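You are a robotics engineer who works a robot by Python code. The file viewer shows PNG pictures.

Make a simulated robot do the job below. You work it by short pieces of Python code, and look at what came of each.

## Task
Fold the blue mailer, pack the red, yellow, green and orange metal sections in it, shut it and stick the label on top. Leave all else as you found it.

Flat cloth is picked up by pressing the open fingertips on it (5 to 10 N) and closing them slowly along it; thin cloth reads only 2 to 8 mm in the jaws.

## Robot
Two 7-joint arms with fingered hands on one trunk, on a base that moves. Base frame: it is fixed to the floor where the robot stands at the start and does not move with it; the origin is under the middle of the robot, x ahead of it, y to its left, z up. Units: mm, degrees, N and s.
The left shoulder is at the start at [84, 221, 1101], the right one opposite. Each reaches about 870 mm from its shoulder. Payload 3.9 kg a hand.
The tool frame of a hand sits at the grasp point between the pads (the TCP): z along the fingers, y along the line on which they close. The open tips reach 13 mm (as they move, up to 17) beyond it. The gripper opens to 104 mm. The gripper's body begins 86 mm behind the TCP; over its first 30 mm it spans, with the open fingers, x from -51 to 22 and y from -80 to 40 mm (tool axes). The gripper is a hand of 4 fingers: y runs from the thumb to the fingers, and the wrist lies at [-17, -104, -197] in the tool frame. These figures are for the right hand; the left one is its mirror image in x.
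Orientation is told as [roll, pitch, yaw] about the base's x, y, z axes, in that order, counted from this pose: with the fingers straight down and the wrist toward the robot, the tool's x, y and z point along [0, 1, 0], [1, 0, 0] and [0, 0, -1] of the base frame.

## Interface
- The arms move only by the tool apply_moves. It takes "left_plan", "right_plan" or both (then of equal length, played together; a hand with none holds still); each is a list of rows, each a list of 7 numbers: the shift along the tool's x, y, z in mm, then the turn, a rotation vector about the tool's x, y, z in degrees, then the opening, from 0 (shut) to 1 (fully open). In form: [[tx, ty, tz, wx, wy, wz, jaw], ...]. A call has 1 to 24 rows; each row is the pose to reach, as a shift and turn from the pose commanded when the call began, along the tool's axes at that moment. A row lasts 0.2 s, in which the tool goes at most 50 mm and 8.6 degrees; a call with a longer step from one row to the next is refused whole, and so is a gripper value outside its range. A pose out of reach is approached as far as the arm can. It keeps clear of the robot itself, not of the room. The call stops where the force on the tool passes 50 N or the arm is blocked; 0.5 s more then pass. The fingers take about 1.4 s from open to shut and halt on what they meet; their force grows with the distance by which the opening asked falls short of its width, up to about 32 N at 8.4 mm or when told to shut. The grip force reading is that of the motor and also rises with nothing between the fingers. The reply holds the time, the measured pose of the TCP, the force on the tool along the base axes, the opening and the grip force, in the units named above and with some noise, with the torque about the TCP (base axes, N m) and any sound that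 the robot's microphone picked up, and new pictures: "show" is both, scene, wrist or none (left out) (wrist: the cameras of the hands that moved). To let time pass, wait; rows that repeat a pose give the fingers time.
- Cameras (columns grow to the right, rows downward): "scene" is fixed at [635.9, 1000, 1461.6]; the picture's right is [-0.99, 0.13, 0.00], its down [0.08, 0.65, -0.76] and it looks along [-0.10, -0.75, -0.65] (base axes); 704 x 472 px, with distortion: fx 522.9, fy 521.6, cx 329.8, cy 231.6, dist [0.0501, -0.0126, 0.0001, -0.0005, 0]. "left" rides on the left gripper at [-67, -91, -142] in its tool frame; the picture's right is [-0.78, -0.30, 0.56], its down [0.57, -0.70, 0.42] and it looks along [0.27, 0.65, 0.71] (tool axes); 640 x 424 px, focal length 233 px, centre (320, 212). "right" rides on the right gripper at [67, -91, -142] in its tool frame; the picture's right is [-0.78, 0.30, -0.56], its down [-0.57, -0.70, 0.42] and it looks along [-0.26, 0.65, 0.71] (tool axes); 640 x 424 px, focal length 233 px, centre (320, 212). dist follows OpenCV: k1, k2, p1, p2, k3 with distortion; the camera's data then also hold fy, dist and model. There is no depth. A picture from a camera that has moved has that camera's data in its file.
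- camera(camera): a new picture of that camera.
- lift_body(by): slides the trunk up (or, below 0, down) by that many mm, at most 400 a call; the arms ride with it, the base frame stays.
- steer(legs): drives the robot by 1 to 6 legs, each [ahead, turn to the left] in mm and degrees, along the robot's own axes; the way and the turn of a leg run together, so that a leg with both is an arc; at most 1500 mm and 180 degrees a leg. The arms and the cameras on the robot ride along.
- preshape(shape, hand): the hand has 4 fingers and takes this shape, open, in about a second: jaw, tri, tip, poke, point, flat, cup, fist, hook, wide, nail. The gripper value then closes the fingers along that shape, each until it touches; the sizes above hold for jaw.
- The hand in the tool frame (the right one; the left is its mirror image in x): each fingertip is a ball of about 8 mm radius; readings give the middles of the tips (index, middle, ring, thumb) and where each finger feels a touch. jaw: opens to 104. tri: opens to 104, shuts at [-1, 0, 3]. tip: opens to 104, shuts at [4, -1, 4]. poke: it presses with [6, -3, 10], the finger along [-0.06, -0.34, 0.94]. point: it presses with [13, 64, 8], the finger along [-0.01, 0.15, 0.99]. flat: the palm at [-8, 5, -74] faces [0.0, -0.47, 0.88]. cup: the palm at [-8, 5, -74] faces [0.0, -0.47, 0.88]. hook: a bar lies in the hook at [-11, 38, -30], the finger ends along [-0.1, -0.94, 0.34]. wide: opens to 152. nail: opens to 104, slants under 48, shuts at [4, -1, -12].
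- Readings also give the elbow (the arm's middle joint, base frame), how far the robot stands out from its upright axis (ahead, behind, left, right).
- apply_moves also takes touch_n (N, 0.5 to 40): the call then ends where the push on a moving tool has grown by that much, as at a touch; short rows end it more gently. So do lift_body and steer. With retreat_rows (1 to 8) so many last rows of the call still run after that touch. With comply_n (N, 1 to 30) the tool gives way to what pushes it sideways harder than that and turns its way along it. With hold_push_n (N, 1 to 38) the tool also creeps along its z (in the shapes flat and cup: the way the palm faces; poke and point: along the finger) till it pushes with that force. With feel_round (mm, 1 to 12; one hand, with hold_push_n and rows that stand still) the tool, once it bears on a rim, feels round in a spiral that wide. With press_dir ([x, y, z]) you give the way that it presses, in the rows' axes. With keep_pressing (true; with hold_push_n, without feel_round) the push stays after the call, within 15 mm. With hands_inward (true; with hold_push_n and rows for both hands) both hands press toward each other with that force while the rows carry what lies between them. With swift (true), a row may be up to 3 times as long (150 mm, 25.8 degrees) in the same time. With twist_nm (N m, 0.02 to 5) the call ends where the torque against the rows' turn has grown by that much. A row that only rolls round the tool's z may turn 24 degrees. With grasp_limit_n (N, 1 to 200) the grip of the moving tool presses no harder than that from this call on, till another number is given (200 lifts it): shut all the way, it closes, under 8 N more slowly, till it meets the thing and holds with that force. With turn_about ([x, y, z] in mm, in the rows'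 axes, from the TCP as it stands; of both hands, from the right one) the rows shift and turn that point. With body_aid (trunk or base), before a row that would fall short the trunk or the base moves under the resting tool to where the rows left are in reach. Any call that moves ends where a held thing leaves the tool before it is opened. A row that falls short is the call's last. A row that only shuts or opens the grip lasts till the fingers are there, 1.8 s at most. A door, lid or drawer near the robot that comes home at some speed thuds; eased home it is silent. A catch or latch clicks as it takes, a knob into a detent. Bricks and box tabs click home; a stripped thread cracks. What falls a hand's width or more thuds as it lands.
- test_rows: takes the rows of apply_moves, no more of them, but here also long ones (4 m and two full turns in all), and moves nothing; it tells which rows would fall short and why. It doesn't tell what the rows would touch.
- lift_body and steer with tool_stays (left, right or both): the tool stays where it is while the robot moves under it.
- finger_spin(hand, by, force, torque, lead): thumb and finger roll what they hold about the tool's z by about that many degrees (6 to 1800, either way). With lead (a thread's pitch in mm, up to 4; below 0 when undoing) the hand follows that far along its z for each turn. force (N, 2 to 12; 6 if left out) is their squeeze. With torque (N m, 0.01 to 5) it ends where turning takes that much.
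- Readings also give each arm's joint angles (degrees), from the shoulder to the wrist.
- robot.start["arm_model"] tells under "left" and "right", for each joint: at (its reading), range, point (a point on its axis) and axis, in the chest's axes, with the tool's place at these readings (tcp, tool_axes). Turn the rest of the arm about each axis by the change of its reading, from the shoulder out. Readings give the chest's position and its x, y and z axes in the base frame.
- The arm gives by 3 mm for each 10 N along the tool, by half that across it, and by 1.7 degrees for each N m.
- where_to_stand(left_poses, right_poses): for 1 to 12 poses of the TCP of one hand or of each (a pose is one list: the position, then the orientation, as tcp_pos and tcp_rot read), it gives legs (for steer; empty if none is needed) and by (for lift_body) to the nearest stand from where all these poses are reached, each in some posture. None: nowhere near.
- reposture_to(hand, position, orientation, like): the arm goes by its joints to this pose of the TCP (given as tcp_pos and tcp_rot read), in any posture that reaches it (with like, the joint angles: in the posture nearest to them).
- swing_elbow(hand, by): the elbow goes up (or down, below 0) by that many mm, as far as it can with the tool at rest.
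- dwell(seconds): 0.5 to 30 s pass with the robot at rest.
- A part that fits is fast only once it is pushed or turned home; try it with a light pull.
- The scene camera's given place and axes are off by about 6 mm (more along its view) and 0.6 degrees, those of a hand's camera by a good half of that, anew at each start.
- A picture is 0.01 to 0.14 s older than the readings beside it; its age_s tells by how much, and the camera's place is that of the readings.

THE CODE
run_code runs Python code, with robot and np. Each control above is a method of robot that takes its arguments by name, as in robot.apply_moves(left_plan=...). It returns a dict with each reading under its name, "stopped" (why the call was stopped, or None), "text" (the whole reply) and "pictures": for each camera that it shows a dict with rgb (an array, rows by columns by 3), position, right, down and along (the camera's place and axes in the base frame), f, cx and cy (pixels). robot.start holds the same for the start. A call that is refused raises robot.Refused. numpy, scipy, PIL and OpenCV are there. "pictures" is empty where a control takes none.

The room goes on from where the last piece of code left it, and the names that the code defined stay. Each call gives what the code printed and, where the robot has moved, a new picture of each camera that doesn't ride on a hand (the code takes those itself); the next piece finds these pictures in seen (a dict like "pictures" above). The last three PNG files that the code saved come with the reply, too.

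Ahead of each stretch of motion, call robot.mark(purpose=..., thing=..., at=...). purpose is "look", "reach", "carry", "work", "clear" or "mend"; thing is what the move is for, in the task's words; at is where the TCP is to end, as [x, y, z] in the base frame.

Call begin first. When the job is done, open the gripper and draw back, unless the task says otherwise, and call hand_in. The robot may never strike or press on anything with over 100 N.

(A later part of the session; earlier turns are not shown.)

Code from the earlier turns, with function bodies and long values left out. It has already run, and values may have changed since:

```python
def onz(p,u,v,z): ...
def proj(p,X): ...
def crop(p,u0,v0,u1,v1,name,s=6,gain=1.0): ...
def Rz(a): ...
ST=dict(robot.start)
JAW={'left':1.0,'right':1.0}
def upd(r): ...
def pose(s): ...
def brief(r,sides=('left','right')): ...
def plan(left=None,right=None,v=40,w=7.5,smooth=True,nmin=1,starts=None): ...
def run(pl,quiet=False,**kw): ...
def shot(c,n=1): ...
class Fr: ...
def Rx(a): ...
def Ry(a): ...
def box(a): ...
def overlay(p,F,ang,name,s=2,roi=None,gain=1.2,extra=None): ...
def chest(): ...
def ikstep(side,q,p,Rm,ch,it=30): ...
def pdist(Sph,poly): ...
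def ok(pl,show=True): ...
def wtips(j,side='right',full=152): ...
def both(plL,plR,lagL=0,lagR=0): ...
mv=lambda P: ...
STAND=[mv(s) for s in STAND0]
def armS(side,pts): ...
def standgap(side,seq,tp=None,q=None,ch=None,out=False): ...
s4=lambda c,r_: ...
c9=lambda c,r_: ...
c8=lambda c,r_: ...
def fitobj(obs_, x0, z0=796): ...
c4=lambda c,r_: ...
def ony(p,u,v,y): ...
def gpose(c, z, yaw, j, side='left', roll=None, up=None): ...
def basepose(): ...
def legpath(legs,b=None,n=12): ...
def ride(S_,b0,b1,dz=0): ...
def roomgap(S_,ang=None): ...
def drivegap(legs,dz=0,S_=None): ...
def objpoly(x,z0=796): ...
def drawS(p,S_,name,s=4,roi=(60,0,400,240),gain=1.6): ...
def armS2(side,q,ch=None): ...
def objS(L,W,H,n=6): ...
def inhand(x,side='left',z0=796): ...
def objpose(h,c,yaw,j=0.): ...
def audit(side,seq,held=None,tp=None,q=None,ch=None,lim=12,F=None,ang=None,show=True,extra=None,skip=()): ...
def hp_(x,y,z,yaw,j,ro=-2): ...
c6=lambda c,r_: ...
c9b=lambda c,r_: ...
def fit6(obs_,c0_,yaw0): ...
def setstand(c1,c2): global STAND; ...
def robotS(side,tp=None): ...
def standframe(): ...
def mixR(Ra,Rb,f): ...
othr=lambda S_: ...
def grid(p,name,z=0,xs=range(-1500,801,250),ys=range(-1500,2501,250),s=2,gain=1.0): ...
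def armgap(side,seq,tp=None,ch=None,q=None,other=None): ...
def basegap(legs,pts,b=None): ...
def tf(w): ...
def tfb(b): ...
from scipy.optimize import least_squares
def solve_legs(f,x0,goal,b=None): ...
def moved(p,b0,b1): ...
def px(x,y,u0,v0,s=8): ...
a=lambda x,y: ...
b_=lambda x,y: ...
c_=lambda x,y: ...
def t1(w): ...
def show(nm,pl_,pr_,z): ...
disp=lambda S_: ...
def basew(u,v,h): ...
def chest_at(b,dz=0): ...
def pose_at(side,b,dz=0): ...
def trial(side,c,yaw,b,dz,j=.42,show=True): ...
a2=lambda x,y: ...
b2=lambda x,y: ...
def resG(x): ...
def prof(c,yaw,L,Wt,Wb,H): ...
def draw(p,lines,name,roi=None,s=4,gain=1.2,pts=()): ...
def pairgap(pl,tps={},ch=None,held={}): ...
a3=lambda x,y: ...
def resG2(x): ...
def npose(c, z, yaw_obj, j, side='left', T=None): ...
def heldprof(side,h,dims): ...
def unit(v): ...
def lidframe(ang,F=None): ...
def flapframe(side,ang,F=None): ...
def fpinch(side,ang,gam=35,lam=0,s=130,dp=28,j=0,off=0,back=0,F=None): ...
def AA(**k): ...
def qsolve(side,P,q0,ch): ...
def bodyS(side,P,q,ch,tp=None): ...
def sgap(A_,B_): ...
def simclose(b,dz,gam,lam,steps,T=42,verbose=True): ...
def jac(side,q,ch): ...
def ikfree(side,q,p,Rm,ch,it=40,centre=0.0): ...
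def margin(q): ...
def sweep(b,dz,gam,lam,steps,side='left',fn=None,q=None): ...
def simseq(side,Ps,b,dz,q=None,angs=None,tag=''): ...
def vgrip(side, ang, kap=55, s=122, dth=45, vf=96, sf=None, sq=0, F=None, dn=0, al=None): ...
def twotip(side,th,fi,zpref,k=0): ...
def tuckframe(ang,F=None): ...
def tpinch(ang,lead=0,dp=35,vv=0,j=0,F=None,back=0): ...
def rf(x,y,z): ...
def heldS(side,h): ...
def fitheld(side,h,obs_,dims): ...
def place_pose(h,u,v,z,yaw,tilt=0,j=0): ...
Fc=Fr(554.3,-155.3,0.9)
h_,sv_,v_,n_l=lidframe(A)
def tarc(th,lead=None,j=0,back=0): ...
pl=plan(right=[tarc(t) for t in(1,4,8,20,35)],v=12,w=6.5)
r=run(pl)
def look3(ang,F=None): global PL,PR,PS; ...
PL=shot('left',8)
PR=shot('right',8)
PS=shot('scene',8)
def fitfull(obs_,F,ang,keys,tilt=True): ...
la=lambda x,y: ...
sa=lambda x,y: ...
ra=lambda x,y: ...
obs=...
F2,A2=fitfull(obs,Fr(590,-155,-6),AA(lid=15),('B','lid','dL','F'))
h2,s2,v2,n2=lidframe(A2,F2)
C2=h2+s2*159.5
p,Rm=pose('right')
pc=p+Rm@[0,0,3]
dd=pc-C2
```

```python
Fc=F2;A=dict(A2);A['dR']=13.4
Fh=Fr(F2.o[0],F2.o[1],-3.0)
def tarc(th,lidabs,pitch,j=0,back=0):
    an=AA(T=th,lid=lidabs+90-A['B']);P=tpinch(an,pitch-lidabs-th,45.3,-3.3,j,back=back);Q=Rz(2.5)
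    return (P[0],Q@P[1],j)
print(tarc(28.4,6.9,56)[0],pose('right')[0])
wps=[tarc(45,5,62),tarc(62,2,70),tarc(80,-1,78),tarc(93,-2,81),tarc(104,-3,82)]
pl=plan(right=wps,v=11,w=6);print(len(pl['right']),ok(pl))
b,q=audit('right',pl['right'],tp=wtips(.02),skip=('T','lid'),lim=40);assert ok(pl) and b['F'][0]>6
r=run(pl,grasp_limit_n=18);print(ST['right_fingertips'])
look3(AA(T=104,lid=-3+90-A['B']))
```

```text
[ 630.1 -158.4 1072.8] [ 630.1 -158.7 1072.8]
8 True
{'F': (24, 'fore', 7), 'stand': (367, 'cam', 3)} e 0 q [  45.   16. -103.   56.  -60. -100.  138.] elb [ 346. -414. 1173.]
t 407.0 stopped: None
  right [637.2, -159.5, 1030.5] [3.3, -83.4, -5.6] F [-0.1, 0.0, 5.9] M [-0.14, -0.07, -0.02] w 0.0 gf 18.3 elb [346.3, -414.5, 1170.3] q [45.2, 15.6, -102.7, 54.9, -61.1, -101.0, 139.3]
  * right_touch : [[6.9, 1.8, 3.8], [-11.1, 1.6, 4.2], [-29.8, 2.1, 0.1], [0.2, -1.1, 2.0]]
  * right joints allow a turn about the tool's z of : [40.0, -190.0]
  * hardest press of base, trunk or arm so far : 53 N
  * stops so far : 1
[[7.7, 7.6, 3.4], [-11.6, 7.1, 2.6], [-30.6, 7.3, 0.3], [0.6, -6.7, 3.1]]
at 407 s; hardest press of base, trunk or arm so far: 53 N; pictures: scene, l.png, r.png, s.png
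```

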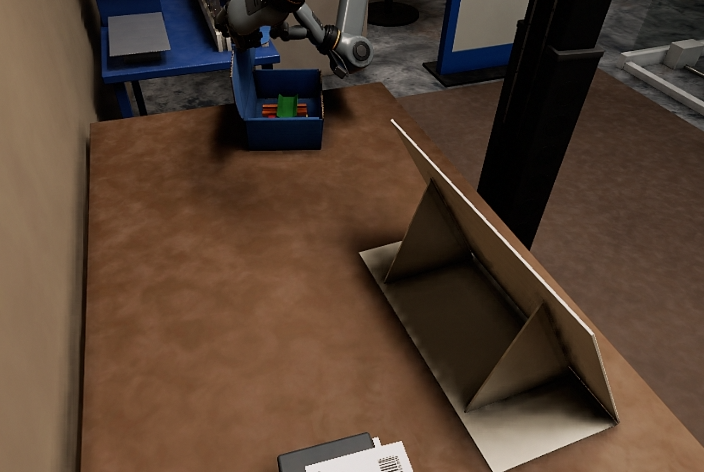

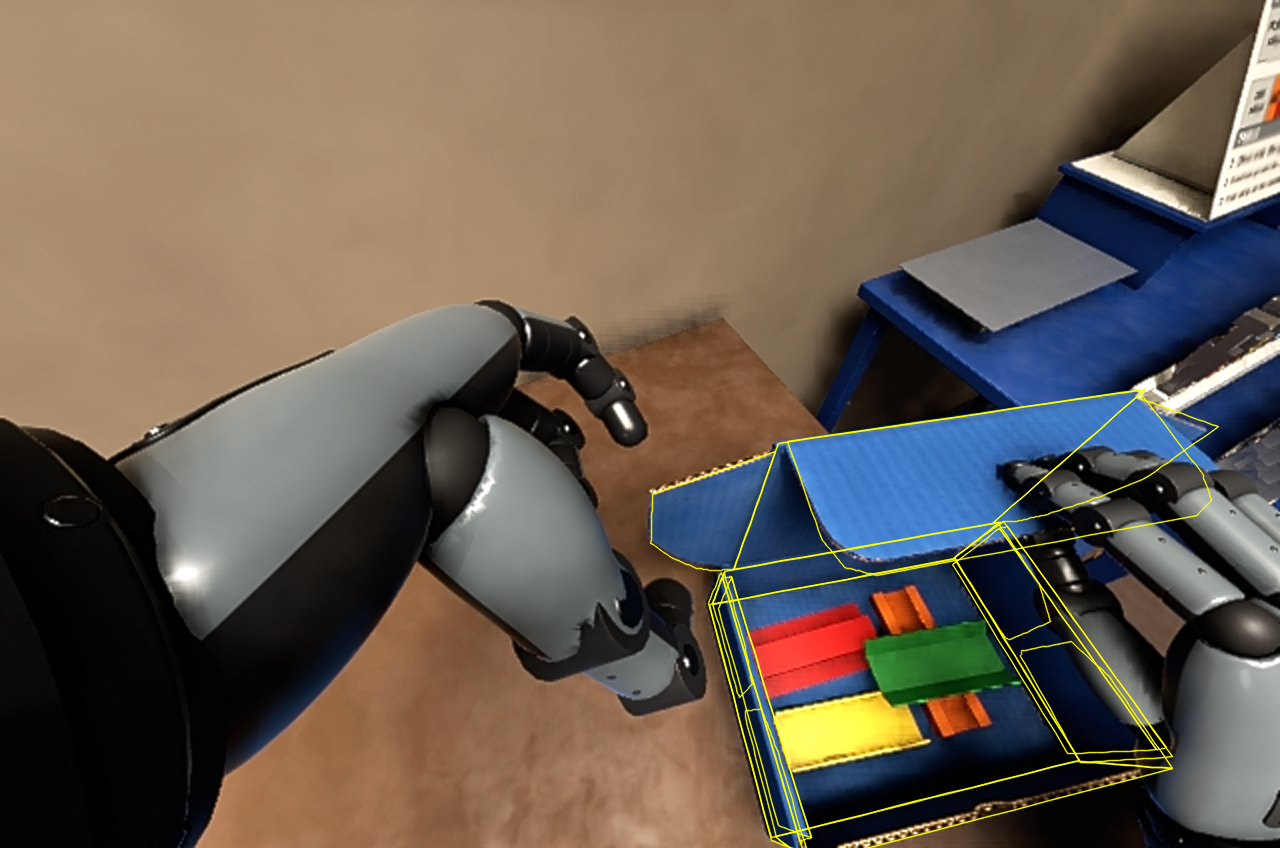

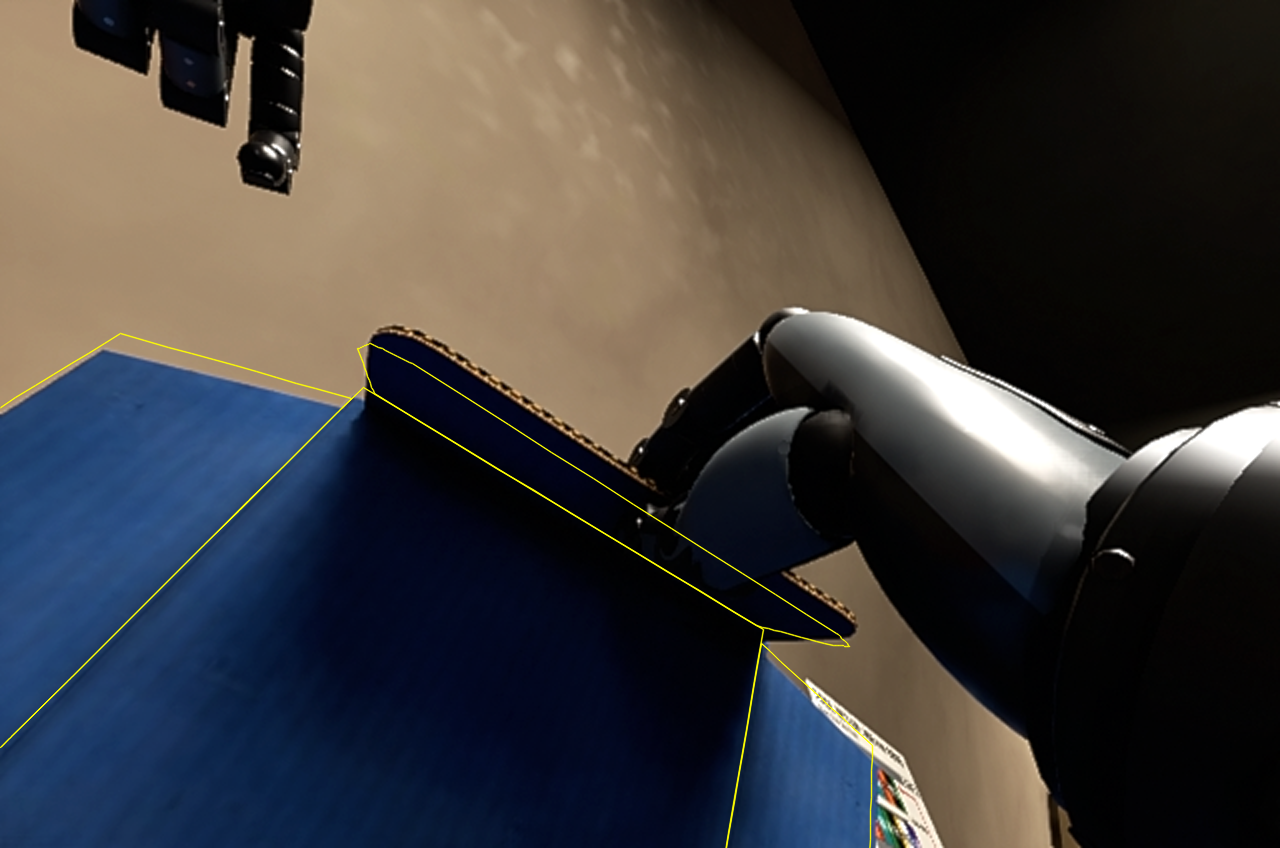

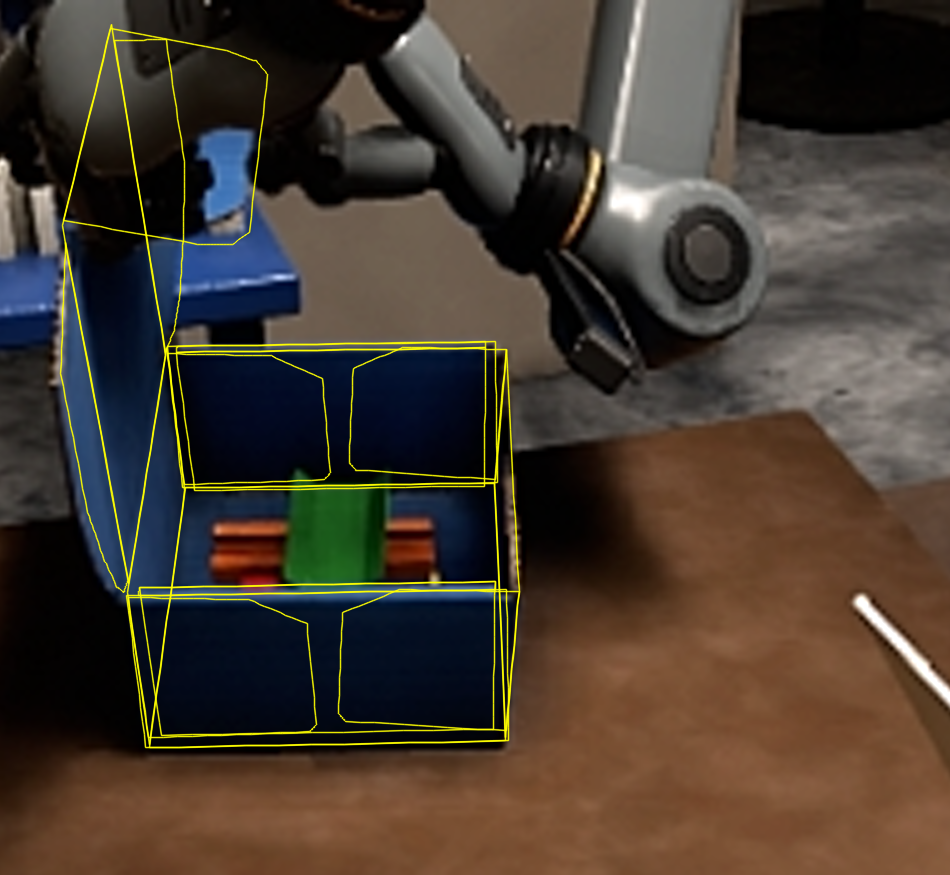

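```python
A['lid']=-3+90-A['B'];A['T']=45
pR,RR=pose('right')
pl1=plan(right=[tarc(113,-3,84)],starts={'right':tarc(104,-3,82)},v=6,nmin=2)
FRb=fpinch('right',A,35,0,j=.28,back=55);FLb=fpinch('left',A,35,0,j=.28,back=55)
Pa=tarc(58,-3,56);Pb=tarc(50,-3,48,j=.3,back=50)
pl2=plan(right=[tarc(85,-3,74),Pa],starts={'right':tarc(113,-3,84)},v=16,w=7)
plR=plan(right=[tarc(54,-3,52,j=.3,back=8),Pb,(Fc.w(np.array([[40,-110,335]]))[0],mixR(Pb[1],FRb[1],.55),.3),(FRb[0]+FRb[1]@[0,-4,-35],mixR(Pb[1],FRb[1],.92),.3),FRb],starts={'right':(Pa[0],Pa[1],.3)},v=32)
plL=plan(left=[FLb],starts={'left':(*pose('left'),1.0)},v=8)
print(len(pl1['right']),len(pl2['right']),len(plR['right']),len(plL['left']))
b,q=audit('right',pl1['right']+pl2['right'],tp=wtips(.02),skip=('T','lid'),lim=40)
b,q=audit('right',plR['right'][3:],q=q,lim=40);audit('left',plL['left'],lim=40)
pl=both(plL,plR,lagL=max(0,len(plR['right'])-len(plL['left'])));print(pairgap(pl))
```

```text
3 7 14 11
{'F': (13, 'fore', 2), 'oR': (32, 'fore', 2), 'iR': (32, 'fore', 3), 'stand': (369, 'cam', 6)} e 0 q [ 49.  31. -93.  90. -42. -87. 119.] elb [ 365. -481. 1212.]
{'T': (25, 'middle', 0), 'dR': (38, 'ring', 10), 'stand': (378, 'cam', 0)} e 0 q [ 38.  72. -66. 114.  22. -36. 115.] elb [ 276. -643. 1310.]
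{'dL': (38, 'ring', 10), 'stand': (158, 'elbow', 10)} e 0 q [ 39.  55. -47.  91.  78. -40.  36.] elb [ 286.  260. 1261.]
[127, 126, 132, 145, 164, 178, 203, 233, 264, 295, 324, 342, 329, 321]
at 407 s; hardest press of base, trunk or arm so far: 53 N; pictures: none, as the robot has not moved
```

```python
r=upd(robot.preshape(shape='wide',hand='left'));JAW['left']=1.0;assert not r['stopped']
seq={'right':pl1['right']+pl2['right'][1:]};assert ok({'right':[(pR,RR,0)]+seq['right'][1:]})
robot.mark(purpose='work',thing='tuck flap of the blue mailer',at=Pa[0].round().tolist())
r=run(seq);assert not r['stopped']
r=upd(robot.apply_moves(right_plan=[[0,0,0,0,0,0,.3]]));JAW['right']=.3;print(r['stopped'],r['right_grip_width'],r['right_ft_force'],r.get('right_touch'));assert not r['stopped']
plR=plan(right=[tarc(54,-3,52,j=.3,back=8),Pb,(Fc.w(np.array([[40,-110,335]]))[0],mixR(Pb[1],FRb[1],.55),.3),(FRb[0]+FRb[1]@[0,-4,-35],mixR(Pb[1],FRb[1],.92),.3),FRb],v=32)
plL=plan(left=[FLb],v=8);pl=both(plL,plR);assert ok(pl) and min(pairgap(pl))>60
robot.mark(purpose='reach',thing='dust flaps of the blue mailer',at=fpinch('right',A)[0].round().tolist())
r=run(pl);look3(A)
```

```text
t 410.2 stopped: None
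  right [647.2, -160.6, 1063.0] [0.5, -56.6, -2.8] F [0.8, 0.4, -0.8] M [-0.06, 0.05, 0.0] w 0.0 gf 17.8 elb [363.8, -480.2, 1212.0] q [49.0, 31.3, -93.8, 89.2, -43.2, -87.3, 120.1]
  * right_touch : [[6.8, 1.1, 3.0], [-10.9, 1.1, 2.1], [-29.8, 0.8, -1.1], [0.0, -2.4, 3.5]]
  * right joints allow a turn about the tool's z of : [100.0, -140.0]
  * hardest press of base, trunk or arm so far : 53 N
  * stops so far : 1
None 45.0 [-0.3, -0.2, -0.5] None
t 415.1 stopped: None
  left [703.9, 15.9, 1051.3] [-35.1, 3.2, -4.3] F [0.7, 0.0, -0.6] M [0.0, -0.03, 0.05] w 40.8 gf 0.0 elb [287.8, 259.5, 1259.4] q [39.0, 54.6, -46.7, 89.7, 77.8, -39.3, 35.4]
  right [658.5, -333.8, 1054.8] [34.6, 3.0, -18.4] F [1.0, 0.2, 0.6] M [0.02, 0.0, 0.01] w 44.1 gf 0.0 elb [278.0, -640.6, 1312.7] q [38.2, 72.6, -67.7, 112.8, 21.3, -34.2, 115.9]
  * left joints allow a turn about the tool's z of : [70.0, -120.0]
  * right joints allow a turn about the tool's z of : [110.0, -360.0]
  * hardest press of base, trunk or arm so far : 53 N
  * stops so far : 1
at 415 s; hardest press of base, trunk or arm so far: 53 N; pictures: scene, l.png, r.png, s.png
```

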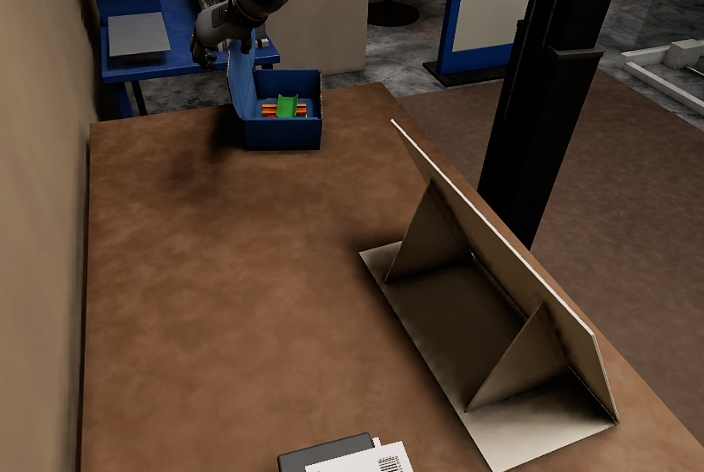

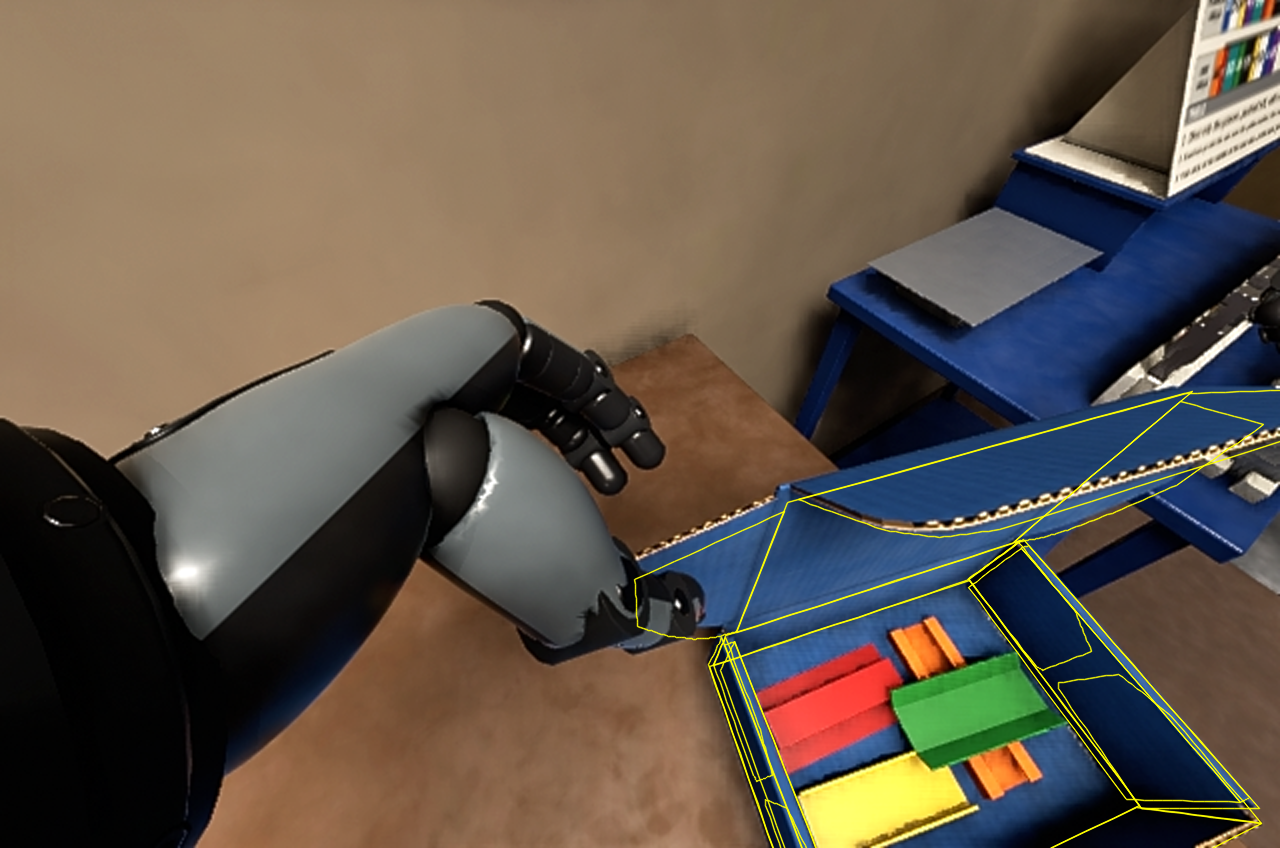

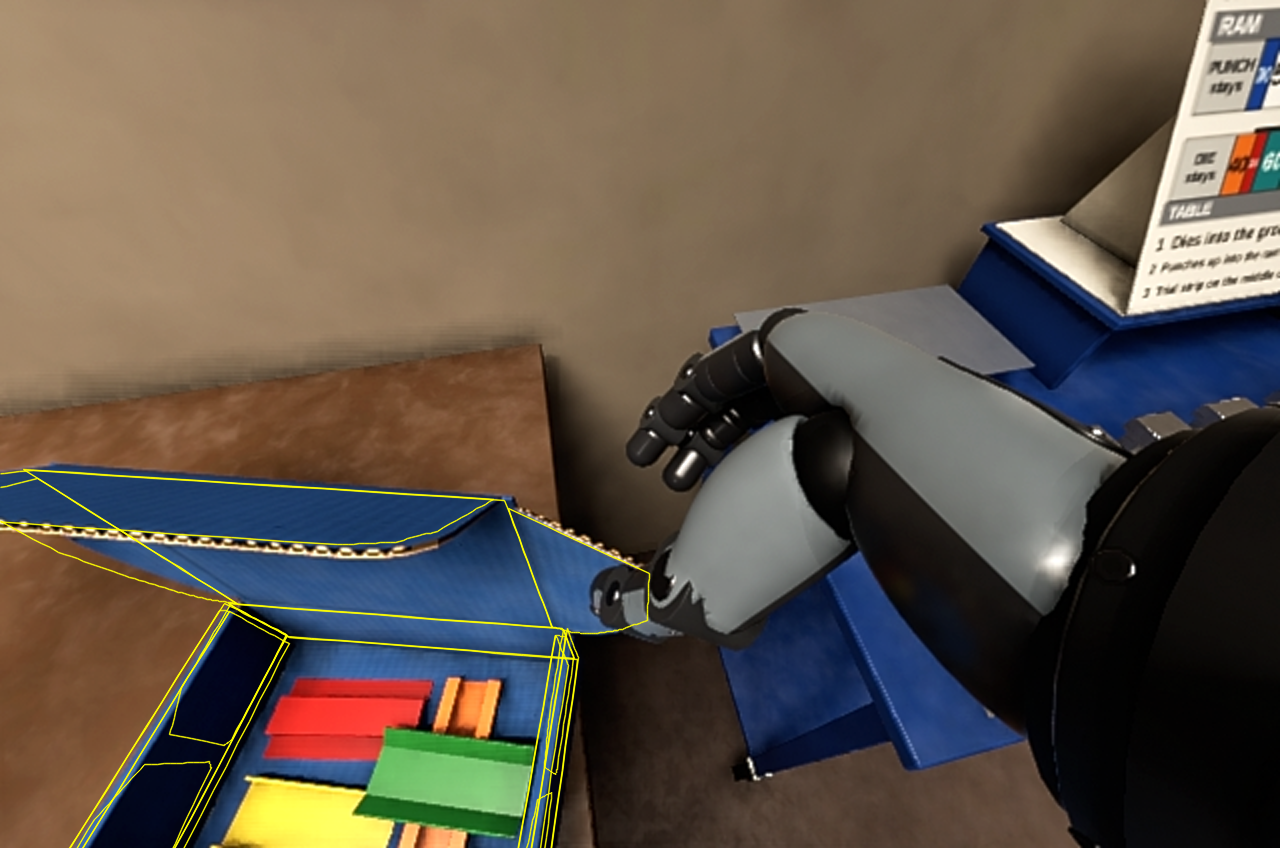

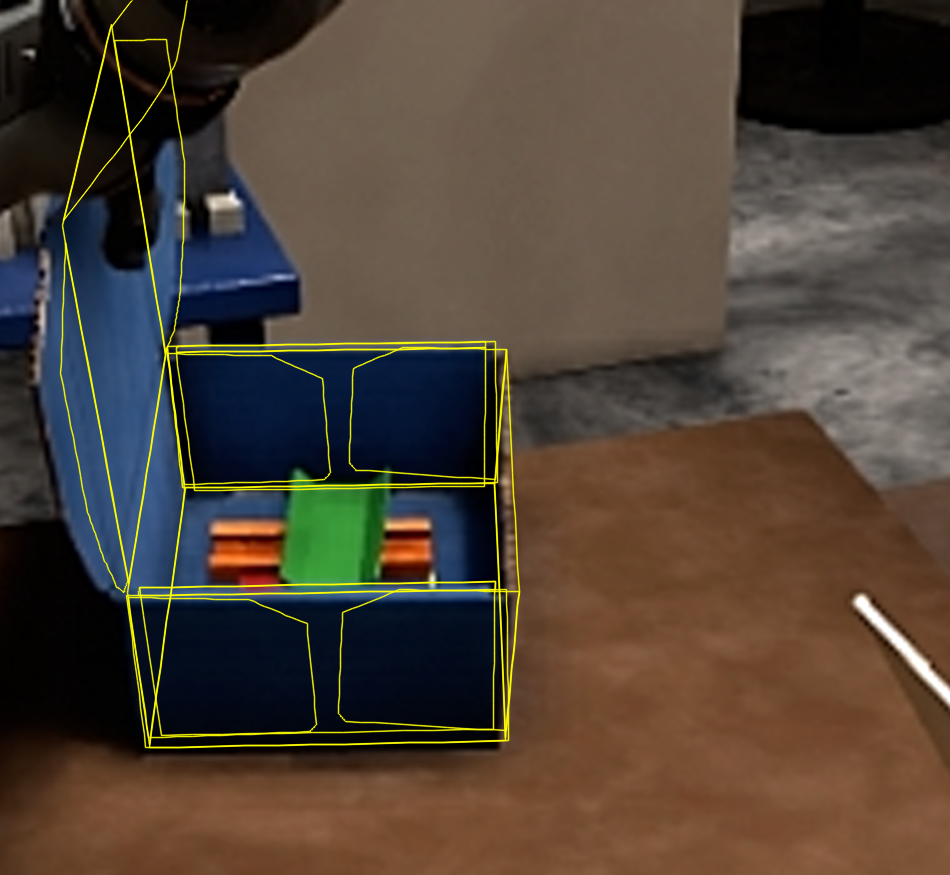

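```python
PL=shot('left',8);PR=shot('right',8);PS=shot('scene',8)
crop(PL,305,180,640,424,'a.png',s=4,gain=1.7);crop(PS,220,20,340,160,'b.png',s=8,gain=2.0);crop(PR,0,220,340,424,'c.png',s=4,gain=1.8)
```

```text
at 415 s; hardest press of base, trunk or arm so far: 53 N; pictures: a.png, b.png, c.png
```

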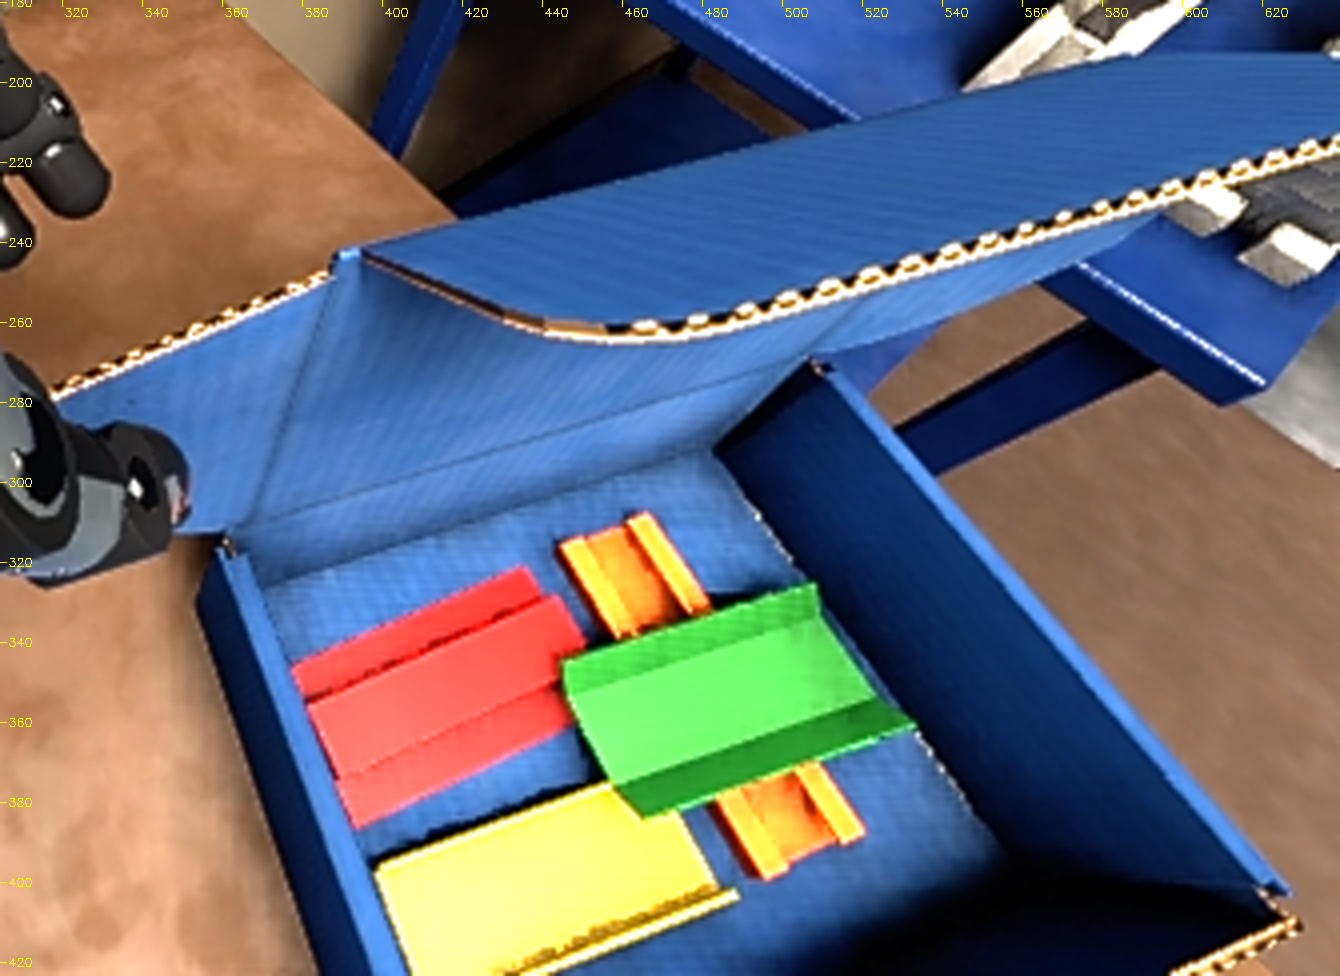

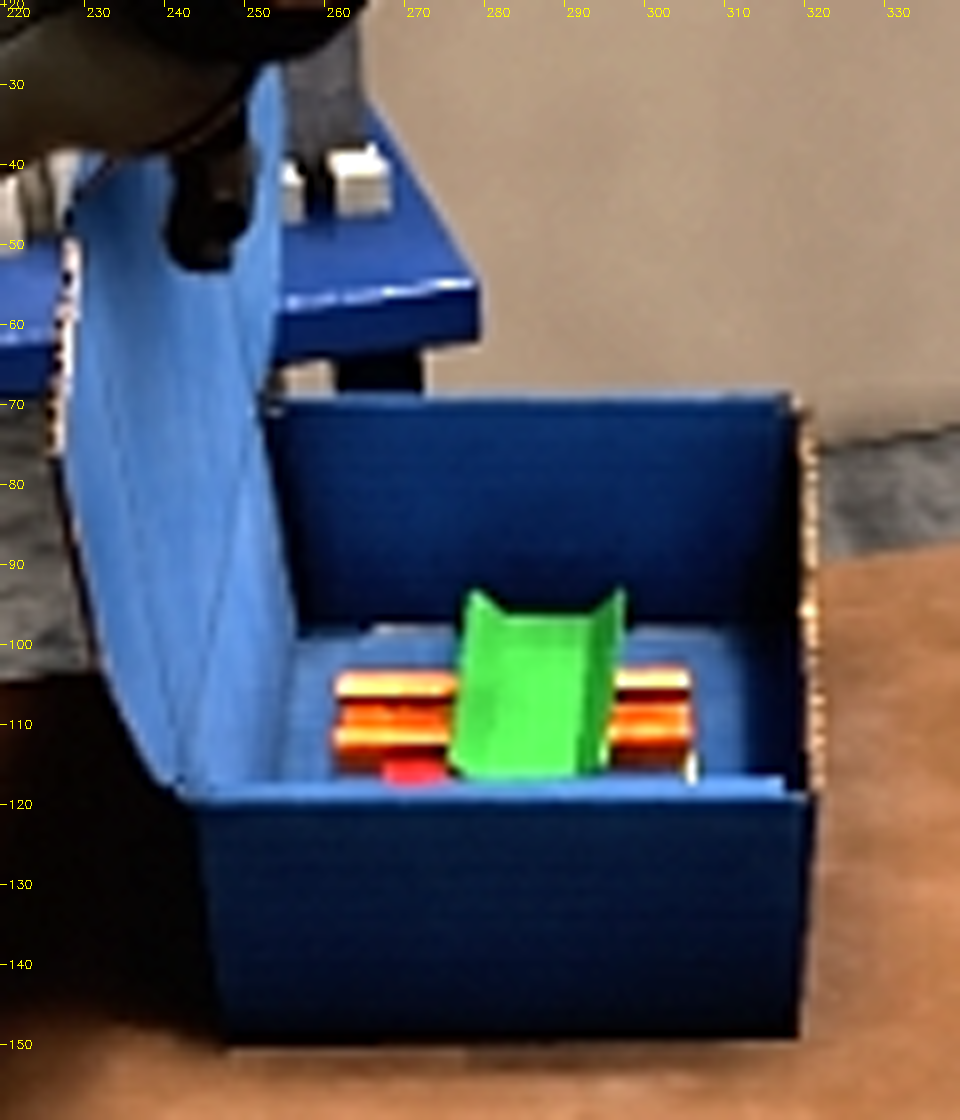

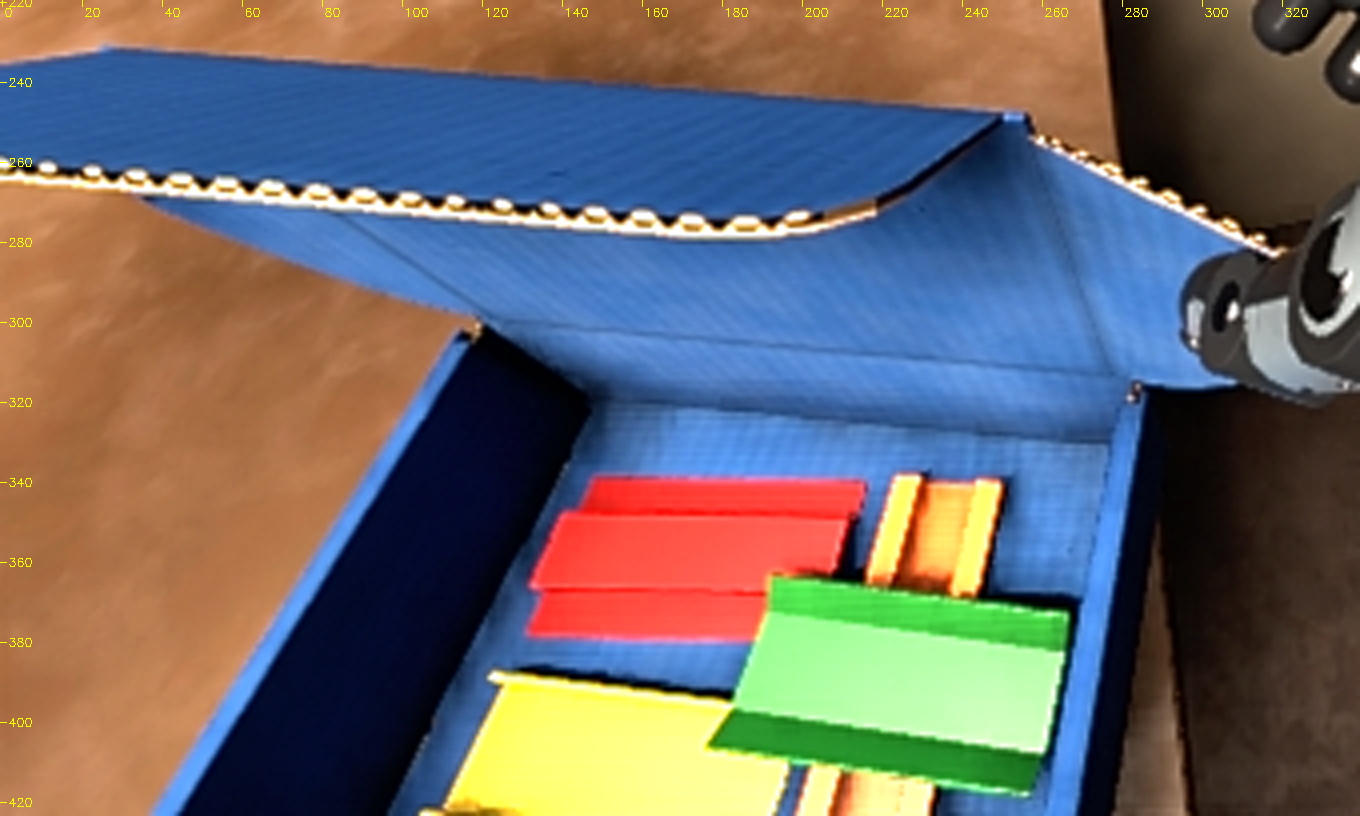

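```python
la=lambda x,y:px(x,y,305,180,4);sa=lambda x,y:px(x,y,220,20,8);ra=lambda x,y:px(x,y,0,220,4)
obs=[(PL,('lid',2),*la(338,254)),(PL,('lid',3),*la(246,527)),(PL,('lid',0),*la(798,358)),(PL,[83,126,-1.5],*la(195,603)),(PL,[80,-116.2,1.5],*la(714,452)),(PL,('F',1),*la(1298,928)),(PL,[-83,-126,78],*la(1294,893)),
     (PS,[-83,126,-1.5],*sa(800,1040)),(PS,[83,126,-1.5],*sa(226,1046)),(PS,[80,-116.2,1.5],*sa(299,628)),(PS,('dL',5),*sa(58,345)),(PS,('dL',4),*sa(54,455)),
     (PR,('lid',1),*ra(1027,118)),(PR,('lid',2),*ra(104,48)),(PR,('lid',0),*ra(1113,375)),(PR,('lid',3),*ra(490,318)),(PR,[80,116.2,1.5],*ra(591,402)),(PR,[83,-126,-1.5],*ra(1166,448))]
obs=obs[:-1]
Fc,A=fitfull(obs,Fc,A,('B','lid','dL','F'),tilt=False)
def linefit(obs_,panel,key,F,ang,e=None):
    # obs_: (pic,i0,i1,u,v): pixel lies on the panel's edge i0-i1
    def res(x):
        a=dict(ang);a[key]=x[0];B=F.w(box(a)[panel]);o=[]
        for p,i0,i1,u,v in obs_:
            P0,P1=proj(p,B[[i0,i1]]);dd=unit(P1-P0);o.append(dd[0]*(v-P0[1])-dd[1]*(u-P0[0]))
        return o
    f=least_squares(res,[ang.get(key,0)]);print(key,f.x.round(1),np.round(f.fun,1));return float(f.x[0])
A['T']=linefit([(PL,3,4,*la(830,292)),(PL,3,4,*la(1170,194)),(PR,3,4,*ra(690,226)),(PR,3,4,*ra(130,184))],'T','T',Fc,A)
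A['dR']=linefit([(PR,5,6,*ra(1270,250)),(PR,5,6,*ra(1170,206))],'dR','dR',Fc,A)
for nm,l_ in[('green far',la(817,582)),('green near',la(916,726))]: print(nm,Fc.l(onz(PL,*l_,797.8+22)[None])[0].round(1))
for nm,l_ in[('green far',ra(1070,612)),('green near',ra(1031,795))]: print(nm,Fc.l(onz(PR,*l_,797.8+22)[None])[0].round(1))
print('yellow',Fc.l(onz(PL,*la(738,897),797.8+11.5)[None])[0].round(1),Fc.l(onz(PR,*ra(420,812),797.8+11.5)[None])[0].round(1))
overlay(PL,Fc,A,'l.png',3,(280,160,640,424));overlay(PR,Fc,A,'r.png',3,(0,180,360,424))
```

```text
frame [ 596.9 -152.5   -6. ] pitch,roll [0. 0.] {'B': 87.1, 'lid': -0.7, 'dL': -3.5, 'F': 85.0}
[[2.0, 0.2], [1.1, 0.0], [1.3, 0.5], [-0.1, -0.3], [-0.8, -1.4], [0.4, -0.3], [2.0, 1.2], [0.4, -0.7], [-0.5, -0.6], [0.1, -0.2], [-1.7, 11.4], [4.7, 25.5], [-1.1, -3.3], [-5.0, -3.4], [-0.7, -1.6], [0.1, -1.1], [0.9, -3.0]]
T [49.5] [ 3.4  3.2 -2.7 -3.8]
dR [16.5] [ 0.8 -1.4]
green far [  20.9 -103.    22. ]
green near [ -27.4 -100.8   22. ]
green far [  18.9 -105.3   22. ]
green near [ -29.6 -103.9   22. ]
yellow [-51.2 -12.7  11.5] [-50.7  94.2  11.5]
at 415 s; hardest press of base, trunk or arm so far: 53 N; pictures: l.png, r.png
```

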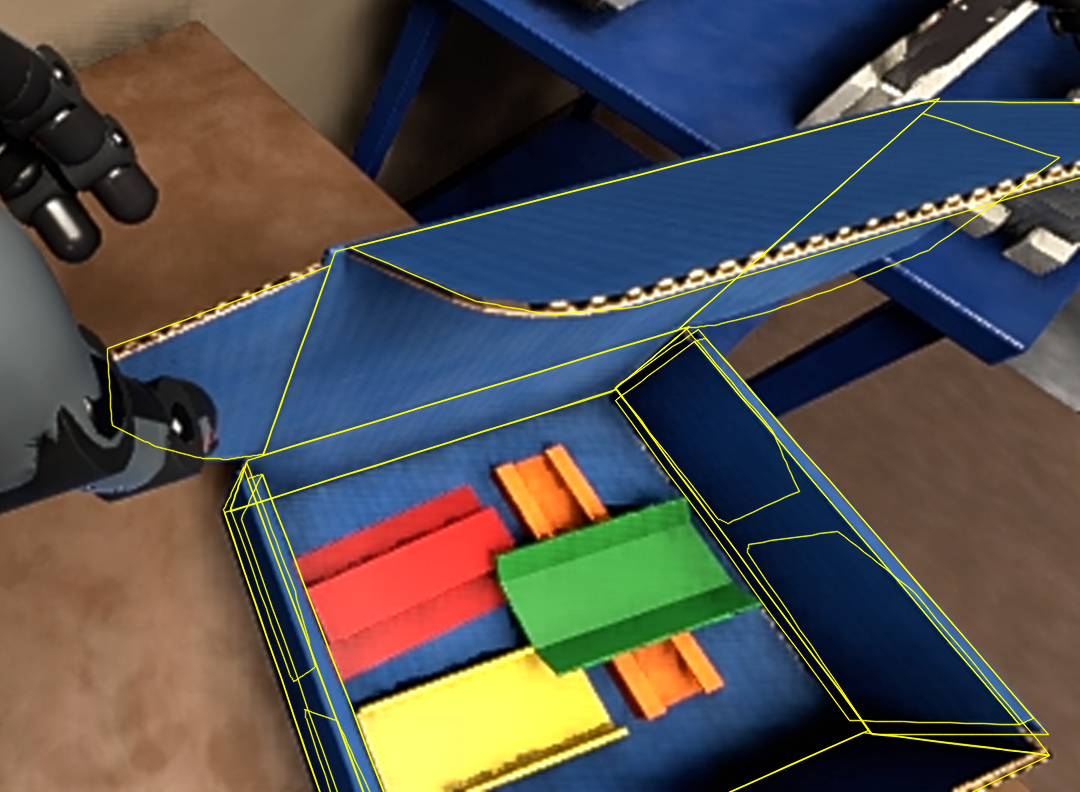

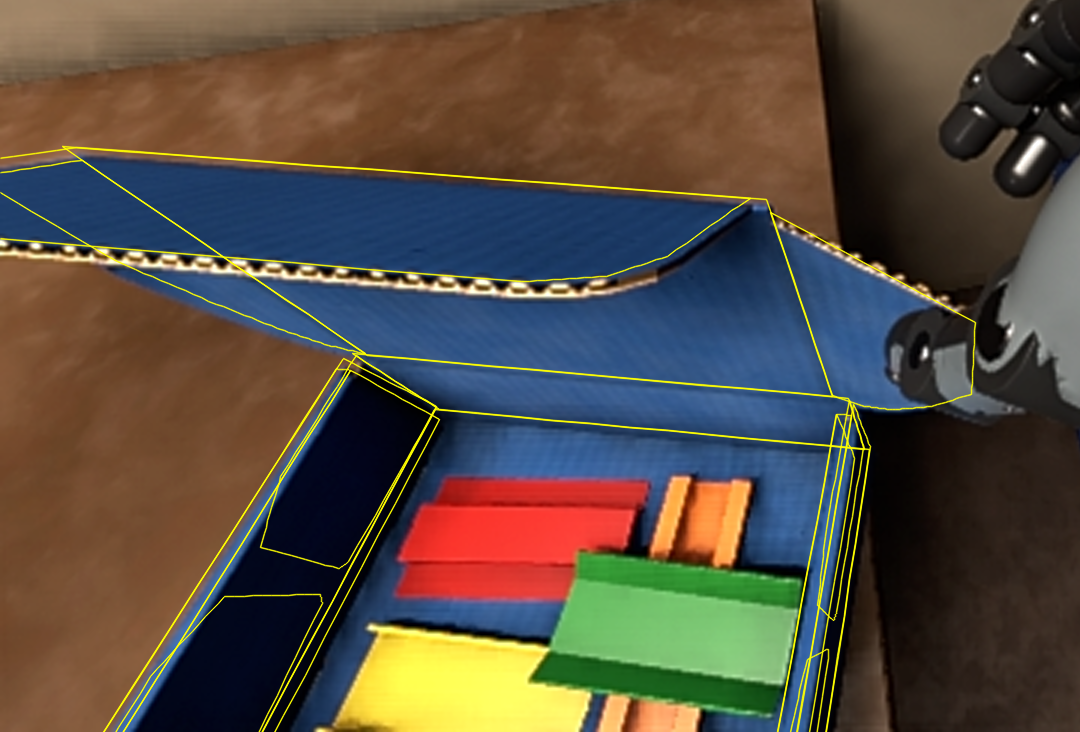

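```python
A.update(dL=0.5,dR=14,T=50)
Ft=Fr(565,-128,3.5);F0=Fc
def flerp(Fa,Fb,t): return Fr(*(Fa.o[:2]*(1-t)+Fb.o[:2]*t),Fa.th*(1-t)+Fb.th*t)
GAM=42
def p1pose(side,t,aend=100,j=0.,lam=None,back=0,F=None):
    k='dL' if side=='left' else 'dR';al=A[k]+(aend-A[k])*t;an=AA(**{k:al})
    lam=np.interp(al,[A[k],A[k]+12,45,75,100],[-3,-11,-8,8,24]) if lam is None else lam
    P=fpinch(side,an,GAM,lam,s=122,dp=32,j=j,back=back,F=F or flerp(F0,Ft,np.clip((t-.15)/.8,0,1)));return (P[0]-[0,0,1.0*min(1,t*4)],P[1],j)
ts=[0,.06,.12,.25,.4,.55,.7,.85,1]
pre={s:p1pose(s,0,j=.22) for s in('left','right')}
pl0=plan(left=[pre['left']],right=[pre['right']],v=16);print(len(pl0['left']),ok(pl0))
for s in pl0: audit(s,pl0[s],lim=20)
pl=plan(left=[p1pose('left',t) for t in ts[1:]],right=[p1pose('right',t) for t in ts[1:]],starts={s:p1pose(s,0) for s in pre},v=12,w=6.5);print(len(pl['left']))
full={s:pl0[s]+pl[s] for s in pl};print(ok(full));print(pairgap(full))
for s in pl:
    q=np.array(ST[s+'_joint angles'])
    for P in pl0[s]: q,e,pts=ikstep(s,q,P[0],P[1],chest())
    for t in ts:
        P=p1pose(s,t);q,e,pts=qsolve(s,P,q,chest());an=AA(dL=.5+99.5*t,dR=14+86*t);F_=flerp(F0,Ft,np.clip((t-.15)/.8,0,1))
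        H=bodyS(s,(P[0],P[1],.02),q,chest());B={k:F_.w(v) for k,v in box(an).items() if k in('lid','T','F','oL','oR')}
        w=min((round(pdist(S_,v).min()),hk,k) for hk,S_ in H.items() for k,v in B.items());al_=np.concatenate(list(H.values()))
        print(s[0],t,q.round().astype(int).tolist(),'m',round(margin(q).min()),'e',round(e),w,'stand',round(min(pdist(al_,P_).min() for P_ in STAND)))
```

```text
6 True
{'dL': (16, 'ring', 3), 'stand': (134, 'elbow', 5)} e 0 q [ 36.  47. -47.  83.  81. -32.  30.] elb [ 286.  236. 1227.]
{'dR': (16, 'index', 5), 'stand': (619, 'cam', 5)} e 0 q [ 27.  60. -62. 103.   2. -31. 126.] elb [ 267. -617. 1242.]
18
True
[325, 318, 303, 288, 274, 266, 267, 267, 268, 256, 232, 208, 184, 160, 137, 119, 95, 67, 41, 19, 1, -14, -25, -29]
l 0 [36, 47, -47, 83, 81, -32, 30] m 61 e 0 (20, 'index', 'lid') stand 144
l 0.06 [28, 46, -45, 90, 54, -27, 53] m 54 e 0 (21, 'index', 'lid') stand 145
l 0.12 [19, 38, -37, 93, 29, -30, 68] m 51 e 0 (21, 'index', 'lid') stand 164
l 0.25 [10, 27, -29, 97, 5, -40, 81] m 47 e 0 (21, 'index', 'lid') stand 203
l 0.4 [4, 16, -27, 99, -18, -50, 93] m 39 e 0 (21, 'index', 'lid') stand 251
l 0.55 [2, 8, -26, 99, -28, -60, 102] m 31 e 0 (20, 'index', 'lid') stand 285
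l 0.7 [2, 2, -25, 99, -34, -68, 110] m 25 e 0 (19, 'index', 'lid') stand 284
l 0.85 [1, -4, -24, 99, -38, -74, 118] m 19 e 0 (18, 'index', 'lid') stand 286
l 1 [1, -9, -23, 98, -40, -77, 127] m 14 e 0 (17, 'index', 'lid') stand 291
r 0 [27, 60, -62, 103, 2, -31, 126] m 41 e 0 (20, 'index', 'lid') stand 629
r 0.06 [23, 56, -59, 104, -7, -40, 132] m 40 e 0 (21, 'index', 'lid') stand 609
r 0.12 [21, 52, -58, 105, -13, -50, 136] m 36 e 0 (21, 'index', 'lid') stand 589
r 0.25 [21, 46, -58, 105, -16, -64, 139] m 33 e 0 (21, 'index', 'lid') stand 562
r 0.4 [22, 39, -58, 104, -16, -75, 142] m 30 e 0 (21, 'index', 'lid') stand 540
r 0.55 [22, 34, -57, 103, -13, -82, 144] m 28 e 0 (20, 'index', 'lid') stand 513
r 0.7 [22, 29, -55, 102, -12, -87, 148] m 24 e 0 (19, 'index', 'lid') stand 489
r 0.85 [22, 25, -53, 101, -11, -90, 153] m 19 e 0 (18, 'index', 'lid') stand 471
r 1 [21, 21, -52, 99, -11, -92, 159] m 13 e 0 (17, 'index', 'lid') stand 456
at 415 s; hardest press of base, trunk or arm so far: 53 N; pictures: scene
```

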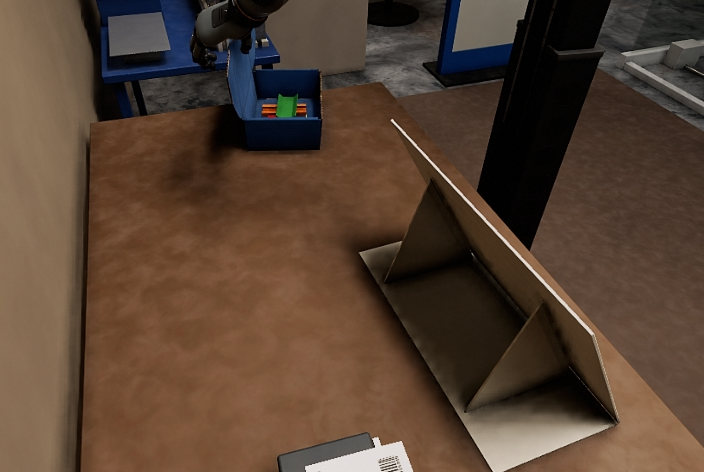

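```python
def p1pose(side,t,aend=96,j=0.,lam=None,back=0,F=None,ah=None):
    k='dL' if side=='left' else 'dR';al=A[k]+(aend-A[k])*t;F=F or flerp(F0,Ft,np.clip((t-.15)/.8,0,1))
    lam=np.interp(al,[A[k],A[k]+12,45,70,96],[-3,-11,-8,6,15]) if lam is None else lam
    ah=np.interp(al,[0,55,75,96],[0,55,69,74]) if ah is None else ah
    P=fpinch(side,AA(**{k:al}),GAM,0,s=122,dp=34,j=j,F=F);c=P[0]+P[1]@[0,0,3.];Rm=fpinch(side,AA(**{k:ah}),GAM,lam,F=F)[1]
    return (c-Rm@[0,0,3.+back]-[0,0,1.0*min(1,t*4)],Rm,j)
pre={s:p1pose(s,0,j=.2) for s in('left','right')}
pl0=plan(left=[pre['left']],right=[pre['right']],v=16)
pl=plan(left=[p1pose('left',t) for t in ts[1:]],right=[p1pose('right',t) for t in ts[1:]],starts={s:p1pose(s,0) for s in pre},v=12,w=6.5);print(len(pl['left']))
full={s:pl0[s]+pl[s] for s in pl};print(ok(full));print(pairgap(full))
for s in pl: audit(s,full[s],lim=-99)
robot.mark(purpose='reach',thing='dust flaps of the blue mailer',at=pre['right'][0].round().tolist())
assert ok(pl0)
r=run(pl0);assert not r['stopped'];look3(A)
```

```text
15
True
[325, 318, 305, 291, 277, 271, 271, 271, 271, 257, 231, 204, 178, 152, 131, 115, 89, 73, 59, 53, 52]
{'stand': (134, 'elbow', 8)} e 0 q [ -1.   4. -26. 105. -27. -71. 111.] elb [ 135.   57. 1087.]
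{'stand': (492, 'fore', 20)} e 0 q [ 21.  32. -54. 106.  -7. -80. 145.] elb [ 260. -513. 1142.]
t 416.6 stopped: None
  left [703.0, -13.3, 1002.2] [-41.5, 1.3, -3.6] F [-0.2, 0.2, -0.5] M [0.03, -0.03, 0.0] w 30.8 gf 0.1 elb [286.6, 239.5, 1228.8] q [36.3, 48.3, -47.9, 83.3, 82.3, -31.2, 28.8]
  right [663.7, -308.1, 999.4] [41.0, 1.3, -22.2] F [-0.7, 0.5, 0.1] M [-0.01, 0.03, -0.01] w 29.0 gf 0.1 elb [264.0, -613.9, 1236.5] q [27.3, 60.2, -62.6, 102.7, 0.6, -31.1, 128.2]
  * left joints allow a turn about the tool's z of : [0.0, -120.0]
  * right joints allow a turn about the tool's z of : [130.0, -360.0]
  * hardest press of base, trunk or arm so far : 53 N
  * stops so far : 1
at 417 s; hardest press of base, trunk or arm so far: 53 N; pictures: scene, l.png, r.png, s.png
```

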